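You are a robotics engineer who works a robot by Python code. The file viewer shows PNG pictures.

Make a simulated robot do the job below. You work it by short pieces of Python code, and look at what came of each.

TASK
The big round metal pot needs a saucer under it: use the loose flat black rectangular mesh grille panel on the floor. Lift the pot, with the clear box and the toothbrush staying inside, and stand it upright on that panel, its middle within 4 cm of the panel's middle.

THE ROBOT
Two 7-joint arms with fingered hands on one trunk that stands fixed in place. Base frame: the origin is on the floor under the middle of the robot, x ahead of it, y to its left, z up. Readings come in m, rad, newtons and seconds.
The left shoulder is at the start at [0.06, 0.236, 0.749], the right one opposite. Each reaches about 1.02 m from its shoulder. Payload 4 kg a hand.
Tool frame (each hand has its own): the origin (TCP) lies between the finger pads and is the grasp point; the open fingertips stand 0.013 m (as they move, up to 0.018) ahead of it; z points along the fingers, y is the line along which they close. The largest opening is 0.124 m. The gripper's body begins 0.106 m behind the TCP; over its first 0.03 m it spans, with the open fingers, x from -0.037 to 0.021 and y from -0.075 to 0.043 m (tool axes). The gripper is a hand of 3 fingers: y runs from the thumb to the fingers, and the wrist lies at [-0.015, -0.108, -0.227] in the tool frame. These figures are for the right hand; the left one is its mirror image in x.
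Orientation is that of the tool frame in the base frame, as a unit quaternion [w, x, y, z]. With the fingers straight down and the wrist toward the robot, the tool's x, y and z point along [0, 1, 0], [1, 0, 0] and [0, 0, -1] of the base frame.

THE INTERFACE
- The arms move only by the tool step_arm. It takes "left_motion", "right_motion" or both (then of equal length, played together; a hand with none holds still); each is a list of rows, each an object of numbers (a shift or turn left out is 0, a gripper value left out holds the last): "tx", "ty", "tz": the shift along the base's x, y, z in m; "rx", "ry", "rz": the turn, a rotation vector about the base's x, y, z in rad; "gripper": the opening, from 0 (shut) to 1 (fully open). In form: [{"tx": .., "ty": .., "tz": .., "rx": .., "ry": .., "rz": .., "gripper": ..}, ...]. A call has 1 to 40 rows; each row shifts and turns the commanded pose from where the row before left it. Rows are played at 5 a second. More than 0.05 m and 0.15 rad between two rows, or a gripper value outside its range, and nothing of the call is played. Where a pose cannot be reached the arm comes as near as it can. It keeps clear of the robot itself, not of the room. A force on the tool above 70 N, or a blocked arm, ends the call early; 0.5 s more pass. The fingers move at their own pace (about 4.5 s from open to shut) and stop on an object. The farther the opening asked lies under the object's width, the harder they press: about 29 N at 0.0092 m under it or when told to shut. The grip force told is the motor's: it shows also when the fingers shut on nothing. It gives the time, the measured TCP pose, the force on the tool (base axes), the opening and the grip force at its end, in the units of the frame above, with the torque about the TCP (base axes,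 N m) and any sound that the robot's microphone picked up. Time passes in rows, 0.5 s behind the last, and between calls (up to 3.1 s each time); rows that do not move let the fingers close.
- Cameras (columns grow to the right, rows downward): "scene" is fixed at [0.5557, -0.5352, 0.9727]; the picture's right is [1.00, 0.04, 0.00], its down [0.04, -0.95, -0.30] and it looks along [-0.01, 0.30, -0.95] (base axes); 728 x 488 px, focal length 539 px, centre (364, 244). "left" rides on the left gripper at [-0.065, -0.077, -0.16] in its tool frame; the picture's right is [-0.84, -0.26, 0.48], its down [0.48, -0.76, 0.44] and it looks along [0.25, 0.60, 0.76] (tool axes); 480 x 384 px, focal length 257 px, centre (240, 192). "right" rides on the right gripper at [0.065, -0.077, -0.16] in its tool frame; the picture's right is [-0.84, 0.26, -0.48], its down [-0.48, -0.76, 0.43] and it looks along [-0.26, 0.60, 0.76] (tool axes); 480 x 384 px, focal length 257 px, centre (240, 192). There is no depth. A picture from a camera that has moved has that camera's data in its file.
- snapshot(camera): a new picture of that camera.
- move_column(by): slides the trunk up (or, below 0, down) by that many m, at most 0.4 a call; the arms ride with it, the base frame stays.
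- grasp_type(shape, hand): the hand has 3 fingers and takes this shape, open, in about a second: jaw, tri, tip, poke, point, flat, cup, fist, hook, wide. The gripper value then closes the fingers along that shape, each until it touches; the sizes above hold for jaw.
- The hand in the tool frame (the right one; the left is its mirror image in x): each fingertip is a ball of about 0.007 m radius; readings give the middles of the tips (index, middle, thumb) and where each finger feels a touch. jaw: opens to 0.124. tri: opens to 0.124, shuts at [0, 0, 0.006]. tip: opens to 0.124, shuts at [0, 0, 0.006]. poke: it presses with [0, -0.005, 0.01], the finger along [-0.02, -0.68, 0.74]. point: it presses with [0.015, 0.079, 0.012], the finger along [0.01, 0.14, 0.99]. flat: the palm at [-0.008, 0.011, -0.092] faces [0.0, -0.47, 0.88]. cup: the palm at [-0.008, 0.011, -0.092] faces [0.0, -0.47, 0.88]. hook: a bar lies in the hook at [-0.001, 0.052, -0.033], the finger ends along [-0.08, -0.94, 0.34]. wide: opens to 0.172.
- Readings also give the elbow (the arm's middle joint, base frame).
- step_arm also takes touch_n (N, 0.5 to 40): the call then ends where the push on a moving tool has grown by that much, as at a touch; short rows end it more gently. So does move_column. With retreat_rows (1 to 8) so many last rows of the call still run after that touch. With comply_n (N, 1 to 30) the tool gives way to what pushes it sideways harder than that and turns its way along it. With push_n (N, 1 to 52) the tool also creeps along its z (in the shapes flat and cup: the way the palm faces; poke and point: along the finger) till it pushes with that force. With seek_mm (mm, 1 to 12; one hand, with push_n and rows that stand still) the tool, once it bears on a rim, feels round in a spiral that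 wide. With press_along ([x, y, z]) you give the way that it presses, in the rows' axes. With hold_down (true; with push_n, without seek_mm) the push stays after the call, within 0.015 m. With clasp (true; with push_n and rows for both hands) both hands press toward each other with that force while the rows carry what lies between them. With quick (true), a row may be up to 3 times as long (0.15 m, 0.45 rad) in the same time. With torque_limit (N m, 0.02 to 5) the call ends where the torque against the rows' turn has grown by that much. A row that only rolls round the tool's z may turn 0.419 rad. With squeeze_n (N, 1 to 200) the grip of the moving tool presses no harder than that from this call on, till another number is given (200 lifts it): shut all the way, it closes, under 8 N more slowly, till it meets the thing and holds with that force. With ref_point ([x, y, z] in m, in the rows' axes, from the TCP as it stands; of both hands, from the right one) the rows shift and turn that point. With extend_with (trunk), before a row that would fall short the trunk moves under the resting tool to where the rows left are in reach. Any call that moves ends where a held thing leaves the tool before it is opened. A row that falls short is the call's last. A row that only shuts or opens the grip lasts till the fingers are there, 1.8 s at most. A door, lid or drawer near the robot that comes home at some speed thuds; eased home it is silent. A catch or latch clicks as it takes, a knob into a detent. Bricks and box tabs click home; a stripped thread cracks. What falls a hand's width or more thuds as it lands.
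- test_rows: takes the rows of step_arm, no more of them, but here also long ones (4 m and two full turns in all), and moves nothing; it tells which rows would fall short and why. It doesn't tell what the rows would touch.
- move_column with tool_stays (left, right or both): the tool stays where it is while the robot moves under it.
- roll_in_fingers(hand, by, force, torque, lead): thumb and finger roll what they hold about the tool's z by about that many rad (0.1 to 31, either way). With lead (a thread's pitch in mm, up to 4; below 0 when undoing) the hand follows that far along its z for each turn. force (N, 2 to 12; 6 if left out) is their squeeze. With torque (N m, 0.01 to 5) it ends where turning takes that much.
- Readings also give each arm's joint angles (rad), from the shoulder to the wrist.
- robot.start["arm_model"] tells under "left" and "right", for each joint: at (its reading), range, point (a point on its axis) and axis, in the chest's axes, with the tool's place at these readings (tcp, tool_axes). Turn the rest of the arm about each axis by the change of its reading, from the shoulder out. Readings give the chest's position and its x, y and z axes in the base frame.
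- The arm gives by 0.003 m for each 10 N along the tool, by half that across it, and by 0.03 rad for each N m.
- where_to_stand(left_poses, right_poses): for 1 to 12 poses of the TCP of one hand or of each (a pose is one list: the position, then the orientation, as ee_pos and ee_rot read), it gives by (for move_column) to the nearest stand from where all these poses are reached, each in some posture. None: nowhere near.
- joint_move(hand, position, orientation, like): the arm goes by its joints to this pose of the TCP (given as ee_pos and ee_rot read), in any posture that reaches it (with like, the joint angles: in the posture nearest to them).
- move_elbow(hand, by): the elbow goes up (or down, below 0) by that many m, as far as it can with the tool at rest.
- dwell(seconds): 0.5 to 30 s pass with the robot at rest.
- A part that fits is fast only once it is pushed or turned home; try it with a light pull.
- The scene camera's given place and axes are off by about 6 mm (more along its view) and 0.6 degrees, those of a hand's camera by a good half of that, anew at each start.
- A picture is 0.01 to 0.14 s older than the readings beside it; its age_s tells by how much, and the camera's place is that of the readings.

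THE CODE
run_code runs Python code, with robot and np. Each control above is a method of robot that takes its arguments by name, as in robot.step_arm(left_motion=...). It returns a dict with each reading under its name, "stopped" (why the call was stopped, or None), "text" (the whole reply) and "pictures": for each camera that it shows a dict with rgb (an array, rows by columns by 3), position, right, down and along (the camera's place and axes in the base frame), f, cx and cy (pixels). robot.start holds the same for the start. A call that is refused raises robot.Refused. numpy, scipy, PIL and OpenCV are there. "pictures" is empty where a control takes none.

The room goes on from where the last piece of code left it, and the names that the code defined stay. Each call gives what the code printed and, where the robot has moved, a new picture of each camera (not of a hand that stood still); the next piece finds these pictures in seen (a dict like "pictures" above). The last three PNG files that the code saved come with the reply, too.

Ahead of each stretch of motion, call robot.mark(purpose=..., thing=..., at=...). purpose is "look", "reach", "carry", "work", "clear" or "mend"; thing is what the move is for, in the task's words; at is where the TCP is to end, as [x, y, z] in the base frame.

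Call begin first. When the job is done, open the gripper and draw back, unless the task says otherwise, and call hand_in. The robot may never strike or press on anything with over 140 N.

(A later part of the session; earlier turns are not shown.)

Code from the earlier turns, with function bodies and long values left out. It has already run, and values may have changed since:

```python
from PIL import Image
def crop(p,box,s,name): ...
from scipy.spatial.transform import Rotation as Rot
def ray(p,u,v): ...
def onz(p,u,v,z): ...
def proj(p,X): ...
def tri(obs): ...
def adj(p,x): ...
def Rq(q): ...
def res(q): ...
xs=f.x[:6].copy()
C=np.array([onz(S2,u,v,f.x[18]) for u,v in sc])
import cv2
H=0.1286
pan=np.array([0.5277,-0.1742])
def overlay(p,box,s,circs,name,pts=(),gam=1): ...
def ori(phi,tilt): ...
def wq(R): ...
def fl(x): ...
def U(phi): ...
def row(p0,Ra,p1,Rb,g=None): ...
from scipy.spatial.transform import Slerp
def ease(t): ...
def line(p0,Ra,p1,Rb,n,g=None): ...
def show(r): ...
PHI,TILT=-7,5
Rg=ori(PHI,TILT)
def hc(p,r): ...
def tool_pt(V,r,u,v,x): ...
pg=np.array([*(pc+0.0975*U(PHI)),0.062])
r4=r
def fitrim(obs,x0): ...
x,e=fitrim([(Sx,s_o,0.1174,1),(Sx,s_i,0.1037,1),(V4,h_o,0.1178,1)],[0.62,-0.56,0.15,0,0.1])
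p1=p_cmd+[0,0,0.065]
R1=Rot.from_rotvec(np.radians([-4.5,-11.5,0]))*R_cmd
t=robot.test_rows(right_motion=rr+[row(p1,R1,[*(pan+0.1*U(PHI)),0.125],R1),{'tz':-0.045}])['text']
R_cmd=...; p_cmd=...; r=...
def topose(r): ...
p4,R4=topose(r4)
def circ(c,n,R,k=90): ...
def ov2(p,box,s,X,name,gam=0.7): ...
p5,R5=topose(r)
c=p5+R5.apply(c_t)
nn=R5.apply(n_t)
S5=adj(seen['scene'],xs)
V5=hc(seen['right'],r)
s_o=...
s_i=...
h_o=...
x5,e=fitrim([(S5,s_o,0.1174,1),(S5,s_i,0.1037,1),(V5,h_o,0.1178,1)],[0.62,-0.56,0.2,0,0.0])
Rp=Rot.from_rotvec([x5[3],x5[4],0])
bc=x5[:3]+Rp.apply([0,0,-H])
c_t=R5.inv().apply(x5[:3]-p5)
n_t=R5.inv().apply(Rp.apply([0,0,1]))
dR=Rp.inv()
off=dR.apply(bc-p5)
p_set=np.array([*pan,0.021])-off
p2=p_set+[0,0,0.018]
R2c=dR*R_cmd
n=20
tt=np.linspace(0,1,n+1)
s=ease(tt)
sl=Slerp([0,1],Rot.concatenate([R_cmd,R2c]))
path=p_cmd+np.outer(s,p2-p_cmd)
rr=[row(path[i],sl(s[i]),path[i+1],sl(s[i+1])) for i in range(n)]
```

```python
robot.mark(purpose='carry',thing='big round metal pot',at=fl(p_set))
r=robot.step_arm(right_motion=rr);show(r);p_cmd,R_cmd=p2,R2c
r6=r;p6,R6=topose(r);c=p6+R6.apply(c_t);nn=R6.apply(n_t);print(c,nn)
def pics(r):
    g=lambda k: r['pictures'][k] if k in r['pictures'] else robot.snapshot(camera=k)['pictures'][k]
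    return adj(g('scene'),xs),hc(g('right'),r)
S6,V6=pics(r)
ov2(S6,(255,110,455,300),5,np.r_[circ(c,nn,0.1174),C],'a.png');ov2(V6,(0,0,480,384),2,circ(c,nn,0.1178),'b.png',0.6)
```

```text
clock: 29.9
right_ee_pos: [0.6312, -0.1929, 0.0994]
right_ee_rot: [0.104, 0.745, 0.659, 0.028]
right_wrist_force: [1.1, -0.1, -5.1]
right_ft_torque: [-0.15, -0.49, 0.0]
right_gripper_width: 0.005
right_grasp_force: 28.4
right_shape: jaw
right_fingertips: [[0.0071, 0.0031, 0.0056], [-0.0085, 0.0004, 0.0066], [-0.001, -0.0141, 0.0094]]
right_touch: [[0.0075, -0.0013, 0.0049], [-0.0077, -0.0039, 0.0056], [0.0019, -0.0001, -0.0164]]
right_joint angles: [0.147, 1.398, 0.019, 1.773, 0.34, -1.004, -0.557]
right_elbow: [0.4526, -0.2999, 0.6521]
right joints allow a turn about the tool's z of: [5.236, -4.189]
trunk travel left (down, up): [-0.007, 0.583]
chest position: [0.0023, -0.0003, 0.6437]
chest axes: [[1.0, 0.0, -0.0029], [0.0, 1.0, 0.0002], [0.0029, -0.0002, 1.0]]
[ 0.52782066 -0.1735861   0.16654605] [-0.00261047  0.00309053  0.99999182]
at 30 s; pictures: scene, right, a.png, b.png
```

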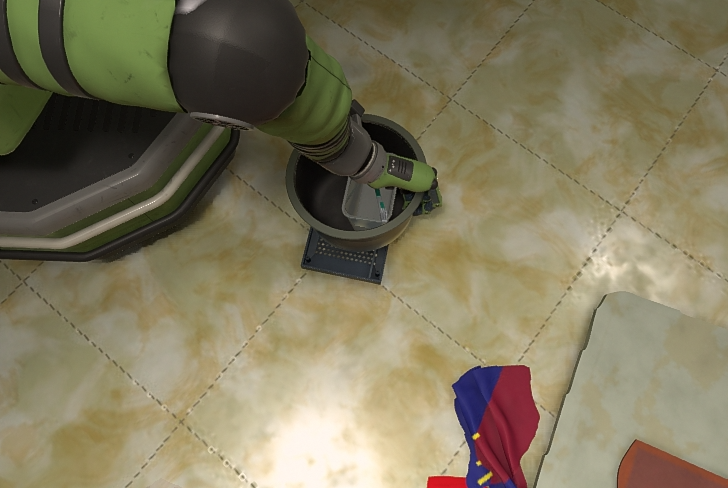

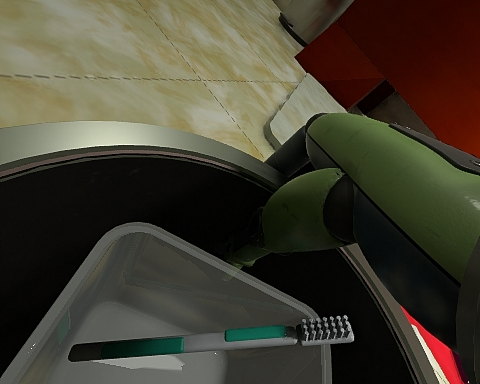

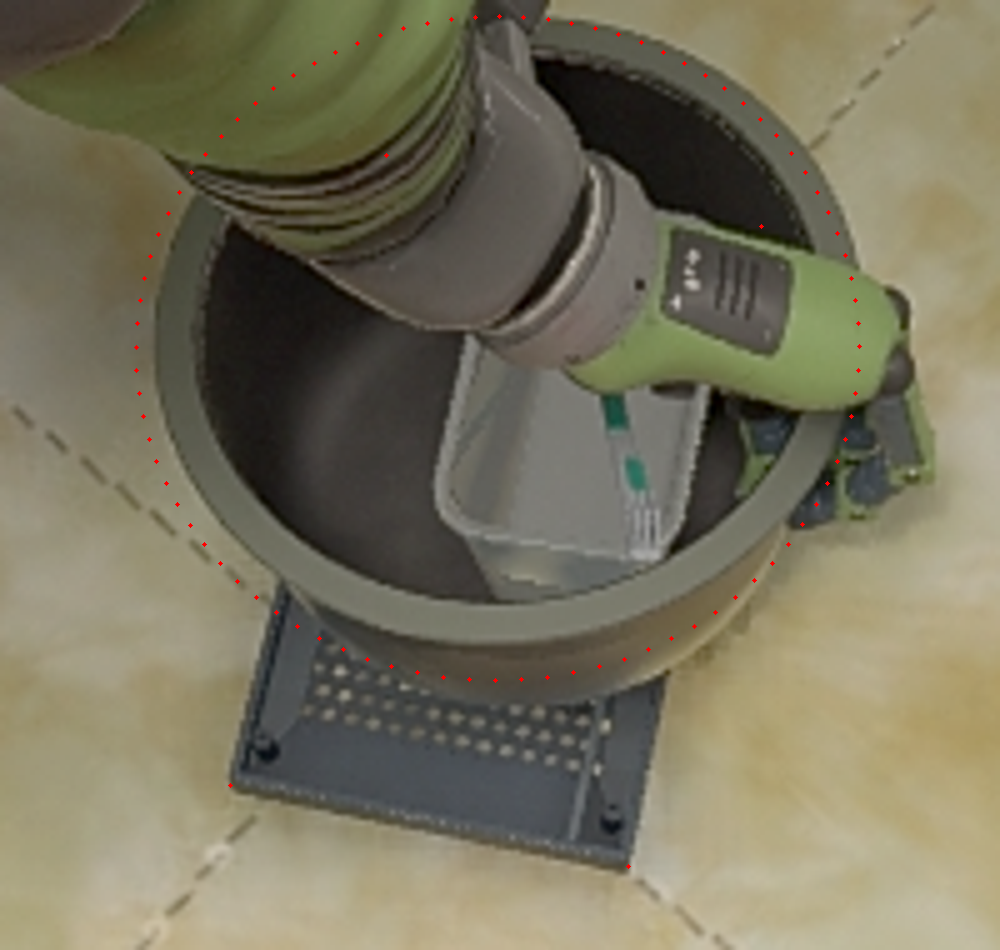

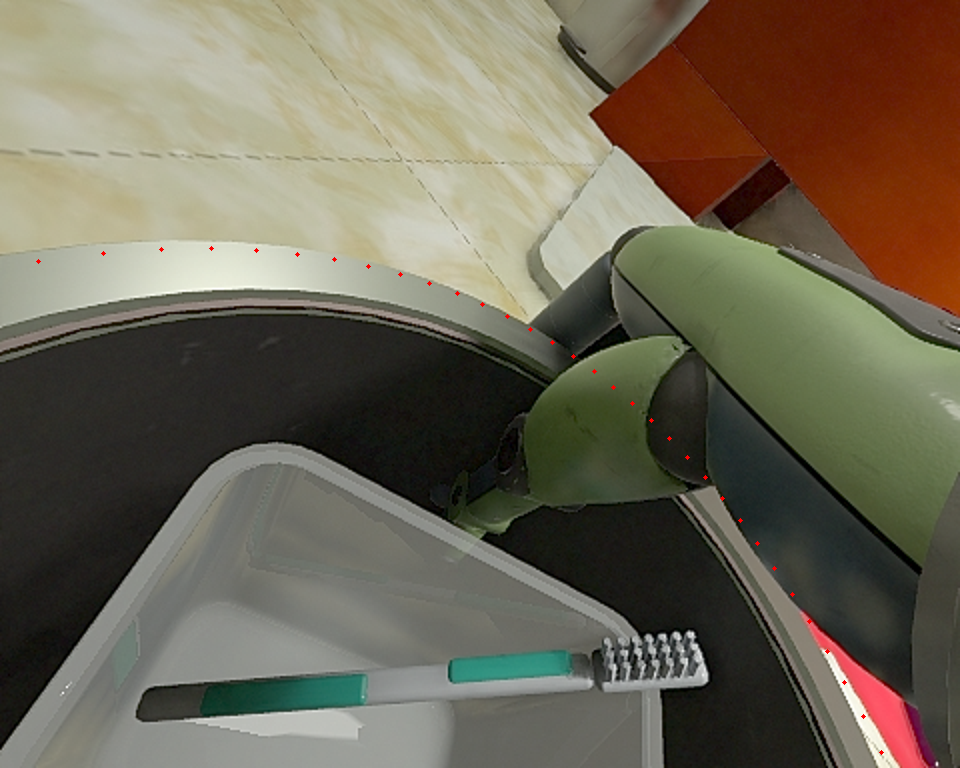

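```python
s_o=[(255+x/5,110+y/5) for x,y in[(192,200),(163,275),(155,350),(172,440),(215,520),(280,580),(370,625),(480,645),(590,637),(690,598),(770,535),(825,460),(850,255),(810,168),(750,100),(670,47),(560,18)]]
s_i=[(255+x/5,110+y/5) for x,y in[(222,218),(198,290),(197,370),(225,460),(290,540),(380,587),(490,604),(590,592),(680,550),(750,490),(797,415),(812,245),(770,170),(700,103),(620,63),(540,48)]]
h_o=[(x/2,y/2) for x,y in[(5,255),(100,243),(200,239),(300,246),(400,266),(470,291),(525,320),(570,355),(720,495),(805,612),(860,695),(897,762)]]
for obs in ([(S6,s_o,0.1174,1),(S6,s_i,0.1037,1)],[(S6,s_o,0.1174,1),(S6,s_i,0.1037,1),(V6,h_o,0.1178,1)]):
    x6,e=fitrim(obs,[0.53,-0.17,0.17,0,0.0]);print(x6.round(4),np.degrees(x6[3:]),e)
    Rp=Rot.from_rotvec([x6[3],x6[4],0]);bc=x6[:3]+Rp.apply([0,0,-H]);print('bottom centre',bc)
nn=Rp.apply([0,0,1])
ov2(S6,(255,110,455,300),5,np.r_[circ(x6[:3],nn,0.1174),circ(bc+0.02*nn,nn,0.100),C],'a.png')
Image.fromarray(robot.snapshot(camera='left')['pictures']['left']['rgb']).save('b.png')
```

```text
[ 0.529  -0.1592  0.1497 -0.055  -0.0582] [-3.15326211 -3.33288375] [-0.5 -0.5 -0.5 -0.3  0.4 -0.  -0.4 -0.5  0.7  1.   0.6  0.6 -0.5 -1.3
 -1.3 -0.2 -0.2  0.6  0.2 -0.2  0.4  1.2  0.1 -0.8 -0.4 -0.9 -0.7 -0.3
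  1.8  0.4  0.3  0.8  0.7]
bottom centre [ 0.53646404 -0.16624894  0.02151883]
[ 0.5296 -0.1633  0.16   -0.0842 -0.0579] [-4.82602178 -3.31596208] [-1.4 -1.7 -1.7 -1.3 -0.2 -0.2 -0.1  0.   1.1  0.9  0.  -0.6 -2.2 -2.7
 -2.2 -0.5 -0.1 -0.3 -0.8 -1.2 -0.3  1.   0.5 -0.3 -0.  -1.  -1.3 -1.5
  0.3 -0.9 -0.4  0.5  0.8  0.7  0.9  1.1  1.3  1.7  1.6  0.6 -2.6 -3.8
 -2.6  1.6  3.6]
bottom centre [ 0.53699033 -0.17410703  0.03209418]
at 33 s; pictures: a.png, b.png
```

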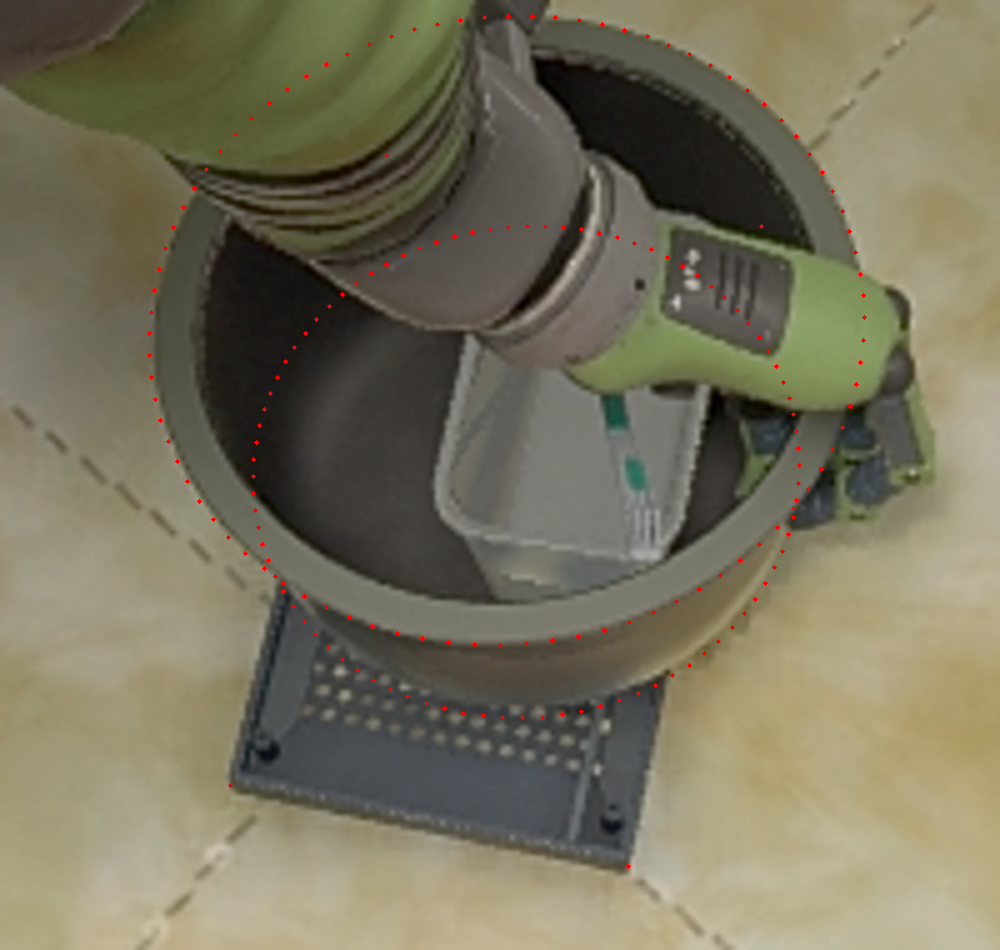

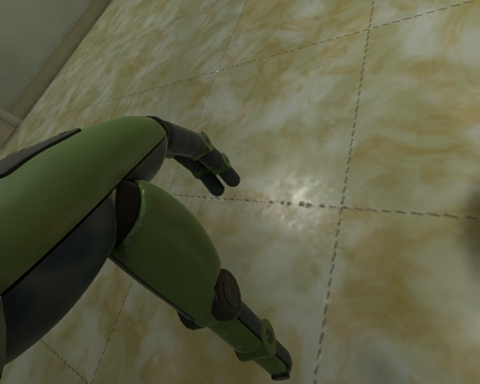

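```python
for k in (0.985,0.99,0.995):
    xx,e=fitrim([(S6,s_o,0.1174*k,1),(S6,s_i,0.1037*k,1),(V6,h_o,0.1178*k,1)],[0.53,-0.17,0.17,0,0.0]);print(k,xx.round(4),np.degrees(xx[3:]),np.std(e))
dR=Rot.from_rotvec(np.radians([4.2,3.0,0]))
off=dR.apply(bc-p6);p_set=np.array([pan[0]-0.001,pan[1],0.021])-off;print(off,p_set)
R3c=dR*R_cmd;p3=np.array([p_set[0],p_set[1],0.093])
rr=line(p_cmd,R_cmd,p3,R3c,5)+[{'tz':-0.002}]*11
robot.mark(purpose='carry',thing='big round metal pot',at=fl(p_set))
r=robot.step_arm(right_motion=rr,touch_n=3.5);show(r)
r7=r;S7,V7=pics(r)
ov2(S7,(255,110,455,300),5,np.r_[circ(np.array([*pan,0.021+H]),np.array([0,0,1.]),0.1165),C],'a.png')
```

```text
0.985 [ 0.5297 -0.1653  0.1639 -0.0579 -0.0351] [-3.31468323 -2.0127974 ] 1.2049199553353875
0.99 [ 0.5296 -0.1646  0.1626 -0.0668 -0.043 ] [-3.82663139 -2.46193731] 1.2570669369411547
0.995 [ 0.5296 -0.1639  0.1613 -0.0756 -0.0506] [-4.33055032 -2.89656292] 1.3234560070017953
[-0.09756394  0.02348894 -0.06073104] [ 0.62426394 -0.19768894  0.08173104]
clock: 36.5
right_ee_pos: [0.6243, -0.1974, 0.0785]
right_ee_rot: [0.06, 0.749, 0.66, 0.03]
right_wrist_force: [0.4, -0.4, -5.0]
right_ft_torque: [-0.08, -0.45, -0.06]
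right_gripper_width: 0.0051
right_grasp_force: 29.1
right_shape: jaw
right_fingertips: [[0.0094, 0.0017, 0.0045], [-0.0074, 0.0015, 0.007], [0.0003, -0.0136, 0.0099]]
right_touch: [[0.0092, -0.002, 0.0044], [-0.0077, -0.0026, 0.0052], [0.0023, -0.0017, -0.0172]]
right_joint angles: [0.201, 1.408, 0.026, 1.744, 0.288, -0.904, -0.525]
right_elbow: [0.4488, -0.319, 0.6408]
right joints allow a turn about the tool's z of: [4.887, -1.222]
trunk travel left (down, up): [-0.007, 0.583]
chest position: [0.0022, -0.0004, 0.6436]
chest axes: [[1.0, 0.0, -0.0029], [0.0, 1.0, 0.0003], [0.0029, -0.0003, 1.0]]
stopped in row 14 (right hand): the force on the tool changed by as much as was asked; the commanded pose now lies on the row's line, as far along as the tool got
at 37 s; pictures: scene, right, a.png
```

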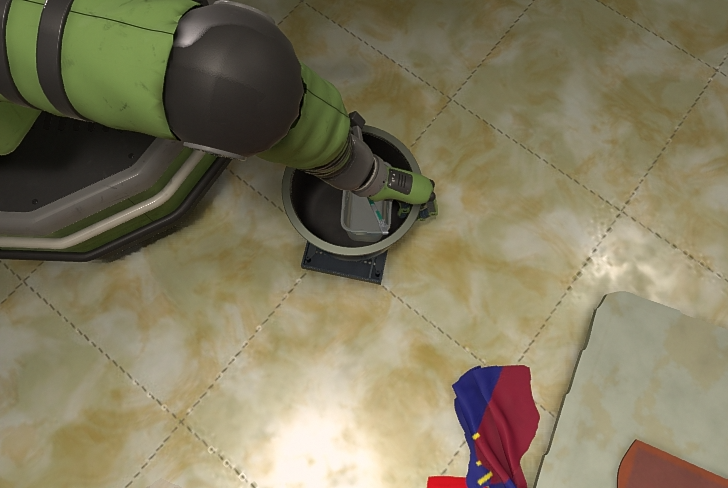

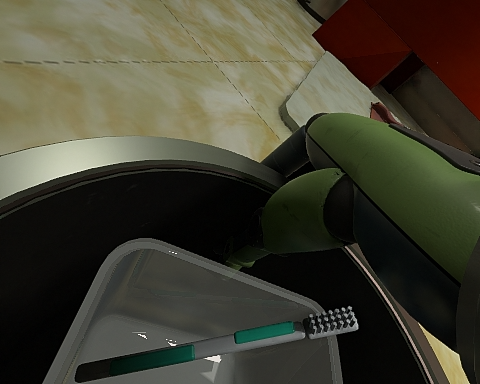

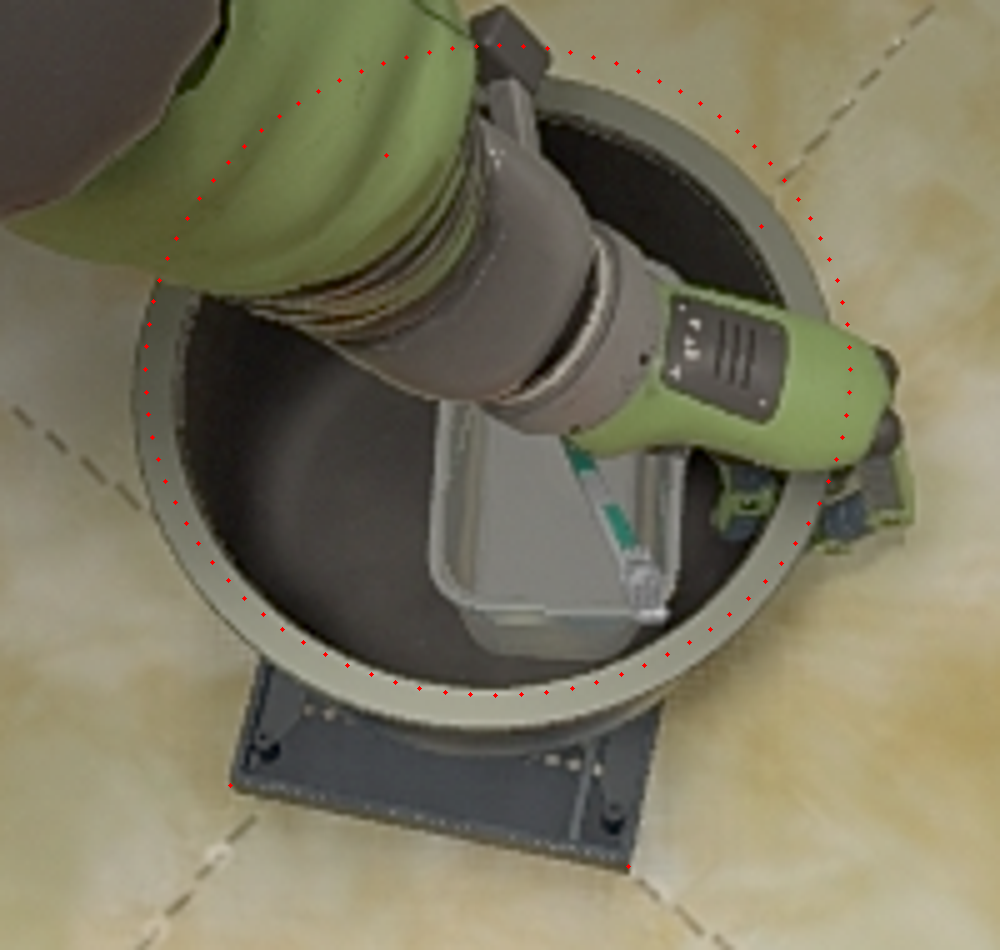

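```python
s_o=[(255+x/5,110+y/5) for x,y in[(156,282),(135,350),(134,430),(155,520),(200,600),(260,660),(360,712),(480,729),(590,713),(680,672),(760,605),(812,525),(828,320),(795,230),(740,158),(650,100),(555,76)]]
s_i=[(255+x/5,110+y/5) for x,y in[(193,300),(174,380),(182,470),(225,565),(300,637),(390,677),(490,688),(590,672),(680,625),(750,552),(785,480),(786,305),(745,225),(680,165),(610,127),(540,110)]]
for k in (0.985,1):
    xx,e=fitrim([(S7,s_o,0.1174*k,1),(S7,s_i,0.1037*k,1)],[0.53,-0.17,0.15,0,0.0]);print(k,xx.round(4),np.degrees(xx[3:]),np.std(e), xx[:3]+Rot.from_rotvec([xx[3],xx[4],0]).apply([0,0,-H]))
ov2(V7,(0,0,480,384),2,C,'b.png',0.6)
h_o=[(2,156),(50,143),(100,137),(150,136),(200,142),(235,152),(260,163),(285,177),(357,246),(400,298),(425,340),(447,381)]
ov=cv2.imread('b.png')
for u,v in h_o: cv2.circle(ov,(2*u,2*v),2,(0,0,255),-1)
cv2.imwrite('b.png',ov)
k=0.985
xx,e=fitrim([(S7,s_o,0.1174*k,1),(S7,s_i,0.1037*k,1),(V7,h_o,0.1178*k,1)],[0.53,-0.17,0.15,0,0.0]);print(k,xx.round(4),np.degrees(xx[3:]),np.std(e), xx[:3]+Rot.from_rotvec([xx[3],xx[4],0]).apply([0,0,-H]))
```

```text
0.985 [ 0.5242 -0.1891  0.1596  0.0149 -0.0369] [ 0.85254977 -2.1169401 ] 0.5222329678670935 [ 0.5289194  -0.18719104  0.03109966]
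1 [ 0.5237 -0.1838  0.1472  0.0149 -0.0369] [ 0.85254966 -2.11694003] 0.5299999133704038 [ 0.52843771 -0.18193337  0.01875118]
0.985 [ 0.5243 -0.1861  0.153   0.0627  0.0327] [3.59471344 1.87340546] 1.2443928560735606 [ 0.5200768  -0.17803801  0.02475562]
at 37 s; pictures: b.png
```

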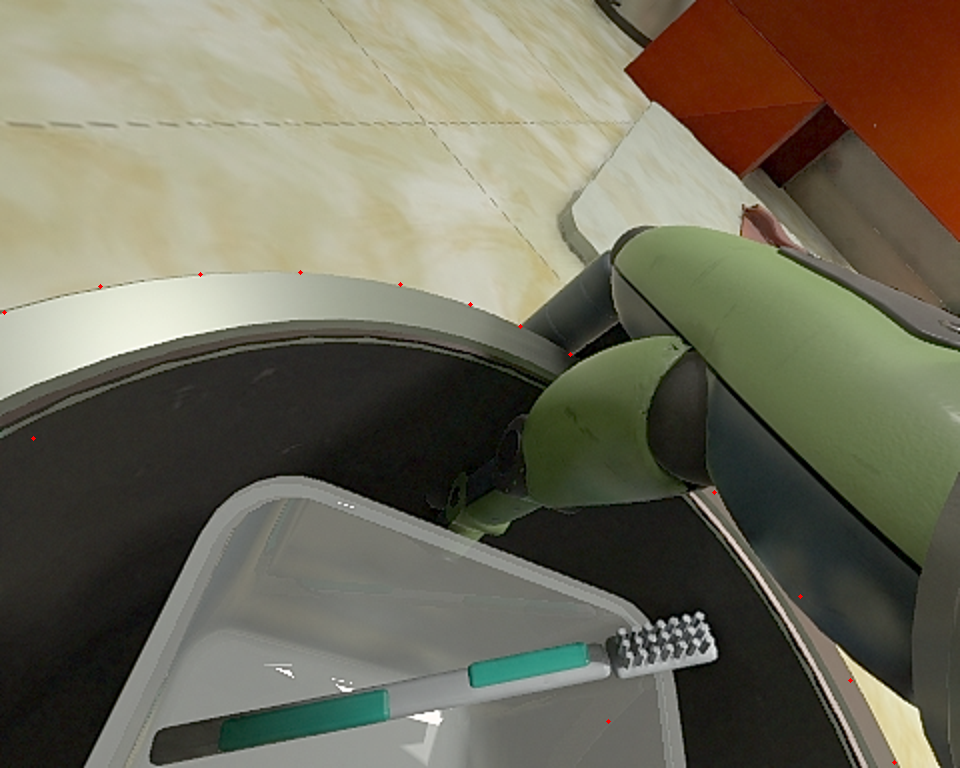

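```python
r=robot.step_arm(right_motion=[{'tz':-0.001}]*9,touch_n=5);show(r)
r8=r;S8,V8=pics(r)
ov2(S8,(255,110,455,300),5,np.r_[circ(np.array([*pan,0.018+H]),np.array([0,0,1.]),0.117),C],'a.png')
```

```text
clock: 41.2
right_ee_pos: [0.6245, -0.1974, 0.0784]
right_ee_rot: [0.059, 0.749, 0.66, 0.03]
right_wrist_force: [-1.0, -0.3, -2.8]
right_ft_torque: [-0.09, -0.37, 0.03]
right_gripper_width: 0.0044
right_grasp_force: 28.7
right_shape: jaw
right_fingertips: [[0.0094, 0.0017, 0.0045], [-0.0074, 0.0015, 0.007], [-0.0008, -0.0143, 0.0093]]
right_touch: [[0.0098, -0.0032, 0.0029], [-0.0079, -0.0034, 0.0059], [0.0024, -0.001, -0.0169]]
right_joint angles: [0.199, 1.41, 0.024, 1.74, 0.29, -0.902, -0.525]
right_elbow: [0.4511, -0.317, 0.6378]
right joints allow a turn about the tool's z of: [4.887, -1.222]
trunk travel left (down, up): [-0.007, 0.583]
chest position: [0.0022, -0.0003, 0.6436]
chest axes: [[1.0, 0.0, -0.0028], [0.0, 1.0, 0.0002], [0.0028, -0.0002, 1.0]]
stopped in row 5 (right hand): the force on the tool changed by as much as was asked; the commanded pose now lies on the row's line, as far along as the tool got
at 41 s; pictures: scene, a.png
```

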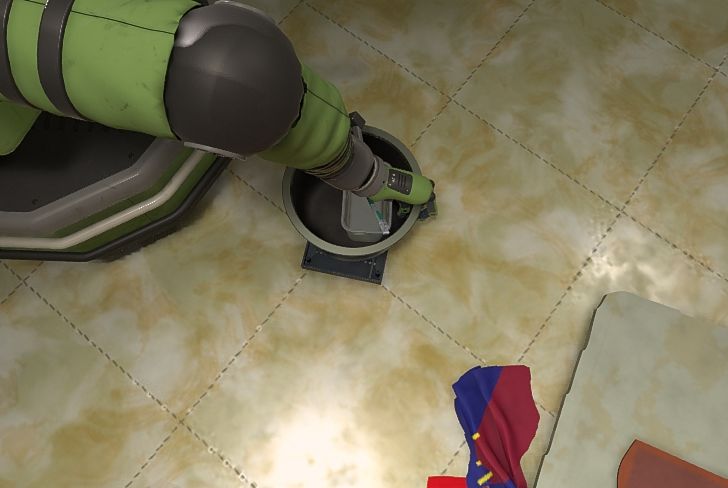

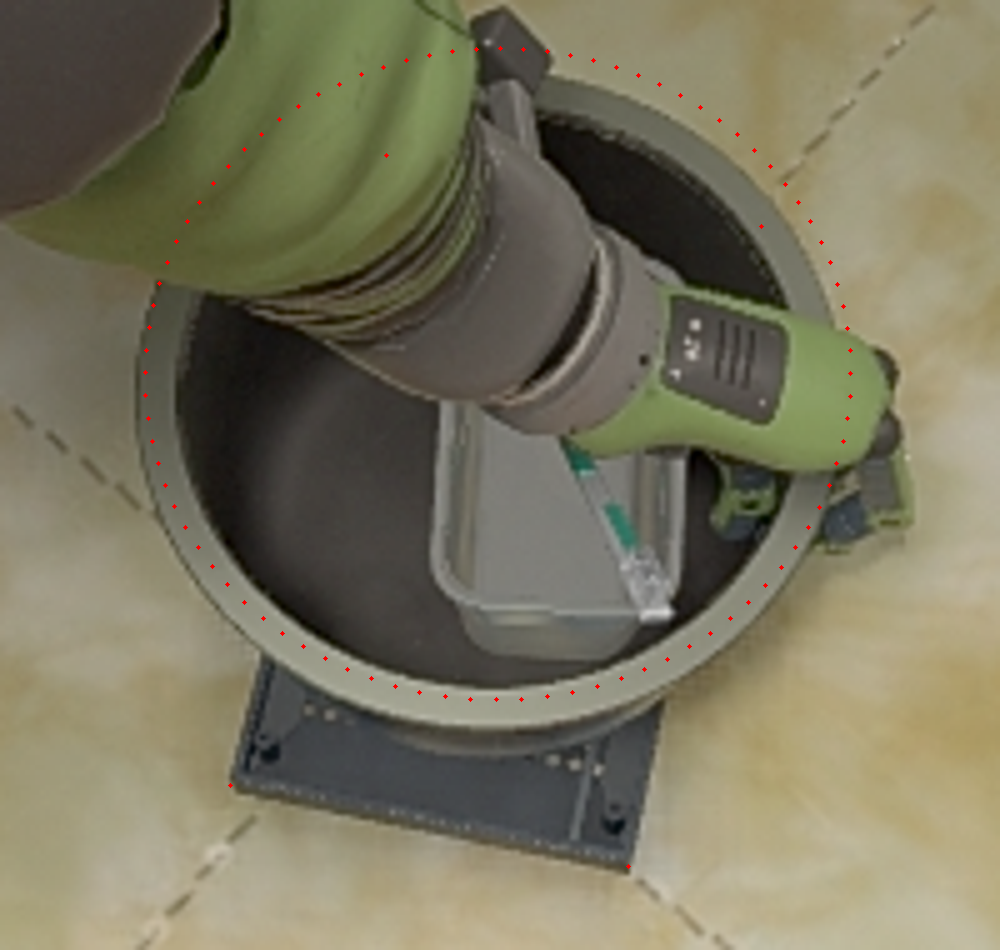

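```python
p8,R8=topose(r)
p_end=p8+[0.01,-0.02,0.19]
robot.mark(purpose='clear',thing='big round metal pot',at=fl(p_end))
r=robot.step_arm(right_motion=[{'gripper':0.34}]);show(r)
r9=r;S9,V9=pics(r)
ov2(S9,(255,110,455,300),5,np.r_[circ(np.array([*pan,0.018+H]),np.array([0,0,1.]),0.117),C],'a.png')
print(Rq(r['right_ee_rot']).apply(r['right_fingertips'])+r['right_ee_pos'])
```

```text
clock: 43.4
right_ee_pos: [0.6242, -0.1988, 0.0777]
right_ee_rot: [0.062, 0.749, 0.659, 0.034]
right_wrist_force: [-0.2, -0.4, 0.3]
right_mean force: [-0.38, -0.09, -0.08]
right_ft_torque: [0.03, -0.01, 0.01]
right_gripper_width: 0.0413
right_grasp_force: 0.0
right_shape: jaw
right_fingertips: [[0.008, 0.0277, 0.0038], [-0.0086, 0.0278, 0.0052], [0.0002, -0.0281, 0.0083]]
right_joint angles: [0.204, 1.414, 0.024, 1.74, 0.278, -0.911, -0.518]
right_elbow: [0.4515, -0.321, 0.6382]
right joints allow a turn about the tool's z of: [4.887, -1.222]
trunk travel left (down, up): [-0.007, 0.583]
chest position: [0.0022, -0.0003, 0.6437]
chest axes: [[1.0, 0.0, -0.0027], [0.0, 1.0, 0.0002], [0.0027, -0.0002, 1.0]]
[[ 0.65295937 -0.19448836  0.07750467]
 [ 0.65109573 -0.2110206   0.0766433 ]
 [ 0.59771298 -0.19551628  0.06560888]]
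at 43 s; pictures: scene, right, a.png
```

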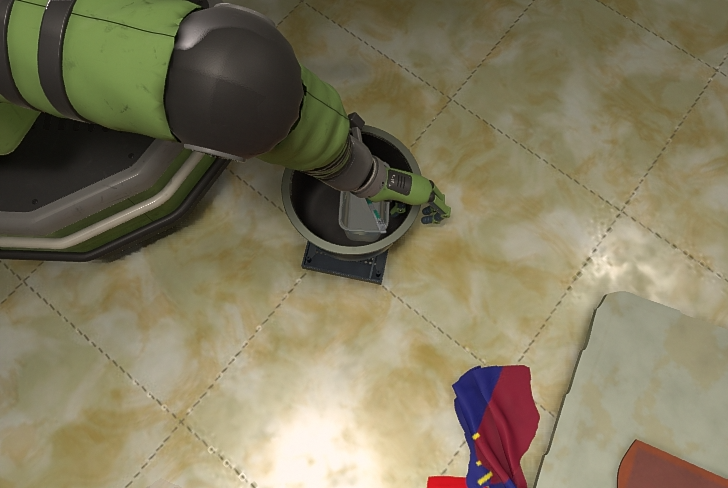

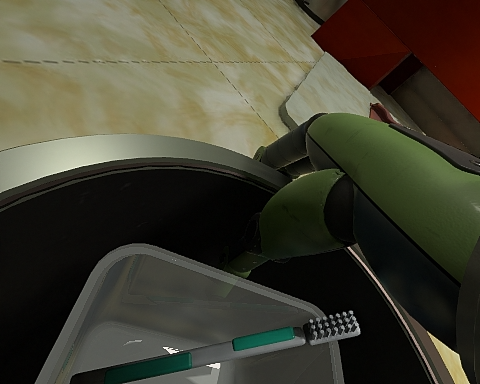

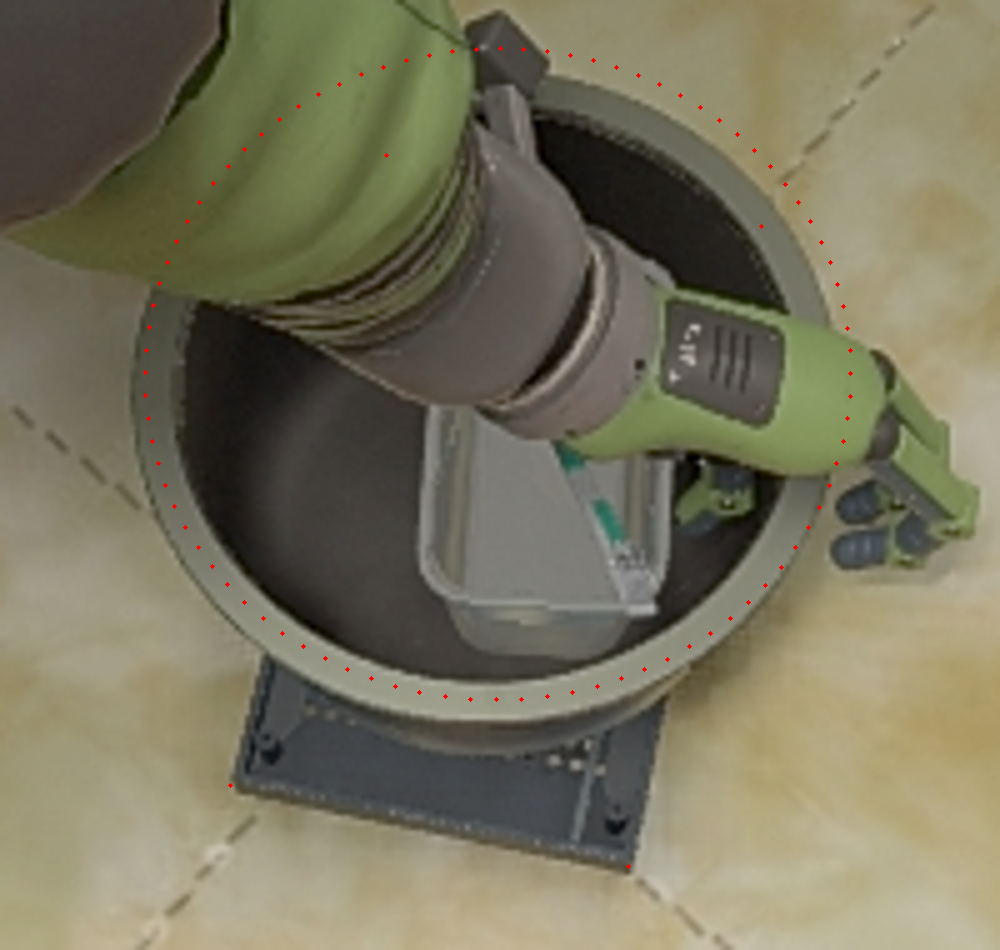

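```python
p9,R9=topose(r);p_end=np.array([0.60,-0.41,0.27])
n=20;tt=np.linspace(0,1,n+1)
sz=ease(np.clip(tt/0.75,0,1));sx=ease(np.clip((tt-0.42)/0.58,0,1));s0=ease(np.clip(tt/0.2,0,1))
path=np.c_[p9[0]+0.003*s0+(p_end[0]-p9[0]-0.003)*sx,p9[1]+(p_end[1]-p9[1])*sx,p9[2]+(p_end[2]-p9[2])*sz]
rr=[row(path[i],R9,path[i+1],R9,1.0 if path[i][2]>0.20 else None) for i in range(n)]
t=robot.test_rows(right_motion=rr)['text'];print(t)
if 'every row is in reach' in t:
    robot.mark(purpose='clear',thing='big round metal pot',at=fl(p_end))
    r=robot.step_arm(right_motion=rr);show(r)
    SA,VA=pics(r)
    ov2(SA,(255,110,455,300),5,np.r_[circ(np.array([*pan,0.018+H]),np.array([0,0,1.]),0.117),C],'a.png')
```

```text
every row is in reach
right fingertips at the last pose, as now bent (base frame): [[0.63, -0.405, 0.27], [0.628, -0.422, 0.271], [0.574, -0.406, 0.26]]
clock: 51.1
right_ee_pos: [0.5996, -0.4081, 0.2711]
right_ee_rot: [0.061, 0.748, 0.66, 0.034]
right_wrist_force: [0.2, 0.6, 0.1]
right_ft_torque: [-0.03, 0.0, 0.02]
right_gripper_width: 0.1087
right_grasp_force: 0.0
right_shape: jaw
right_fingertips: [[0.0076, 0.0685, 0.0048], [-0.0096, 0.069, 0.0054], [0.0003, -0.0693, 0.002]]
right_joint angles: [0.492, 0.794, 0.016, 2.063, -0.014, -0.609, -0.501]
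right_elbow: [0.3371, -0.4591, 0.829]
right joints allow a turn about the tool's z of: [6.109, -3.665]
trunk travel left (down, up): [-0.007, 0.583]
chest position: [0.002, -0.0007, 0.6438]
chest axes: [[1.0, 0.0, -0.0024], [0.0, 1.0, 0.0008], [0.0024, -0.0008, 1.0]]
at 51 s; pictures: scene, right, a.png
```

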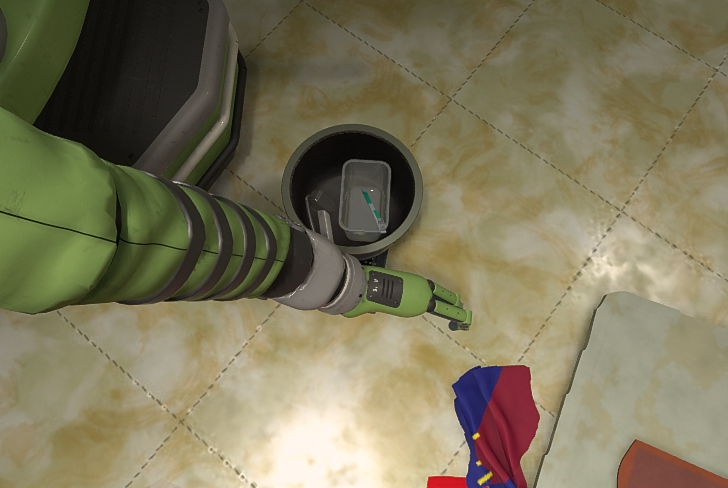

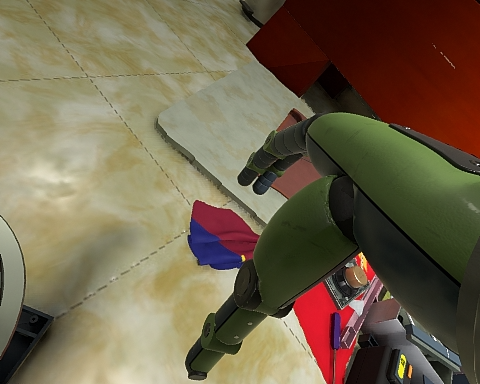

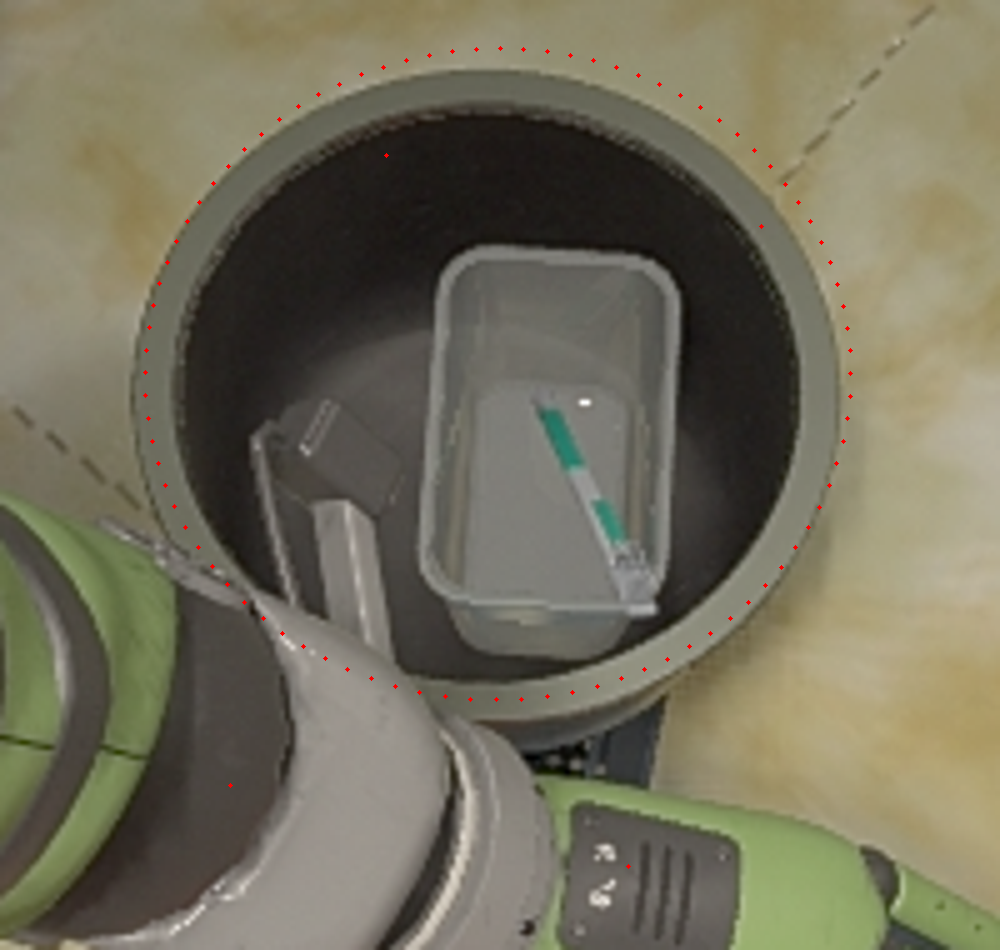

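```python
s_o=[(255+x/5,110+y/5) for x,y in[(160,530),(133,400),(155,280),(220,180),(300,117),(400,77),(490,68),(600,83),(700,128),(780,205),(826,300),(840,400),(815,520),(750,615),(665,680),(580,710),(490,721)]]
s_i=[(255+x/5,110+y/5) for x,y in[(215,555),(173,400),(195,290),(250,205),(320,147),(410,111),(490,102),(590,116),(680,160),(750,230),(792,320),(801,400),(775,510),(715,590),(640,645),(560,674),(480,681)]]
xx,e=fitrim([(SA,s_o,0.1174,1),(SA,s_i,0.1037,1),(VA,[(1,217),(14,235),(23,260),(25,285),(20,315),(8,345)],0.1174,1)],[0.53,-0.17,0.15,0,0.0])
print(xx.round(4),np.degrees(xx[3:]),e,'offset',np.linalg.norm(xx[:2]-pan))
print('panel corner now',onz(VA,54,318,0.02),'before',C[2])
```

```text
[ 5.240e-01 -1.827e-01  1.488e-01 -1.000e-04 -1.590e-02] [-0.00303632 -0.91347164] [ 0.  -0.7  0.   0.2  0.1  0.1 -0.7 -0.3  0.4  0.1 -0.8 -0.7  0.3  0.4
  0.6 -0.5 -1.1  2.3 -0.2 -0.3 -0.2  0.4  0.2 -0.   0.3  0.4  0.2  0.1
  0.2  0.8  0.2  0.3 -0.  -0.7 -0.5 -0.1  0.   0.2  0.2 -0.2] offset 0.009263282339292281
panel corner now [ 0.58047613 -0.31296368  0.02      ] before [ 0.57831524 -0.31507311  0.02117361]
at 51 s; pictures: none, as the robot has not moved
```

Request:
hand_in()

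```text
Handed in.
```

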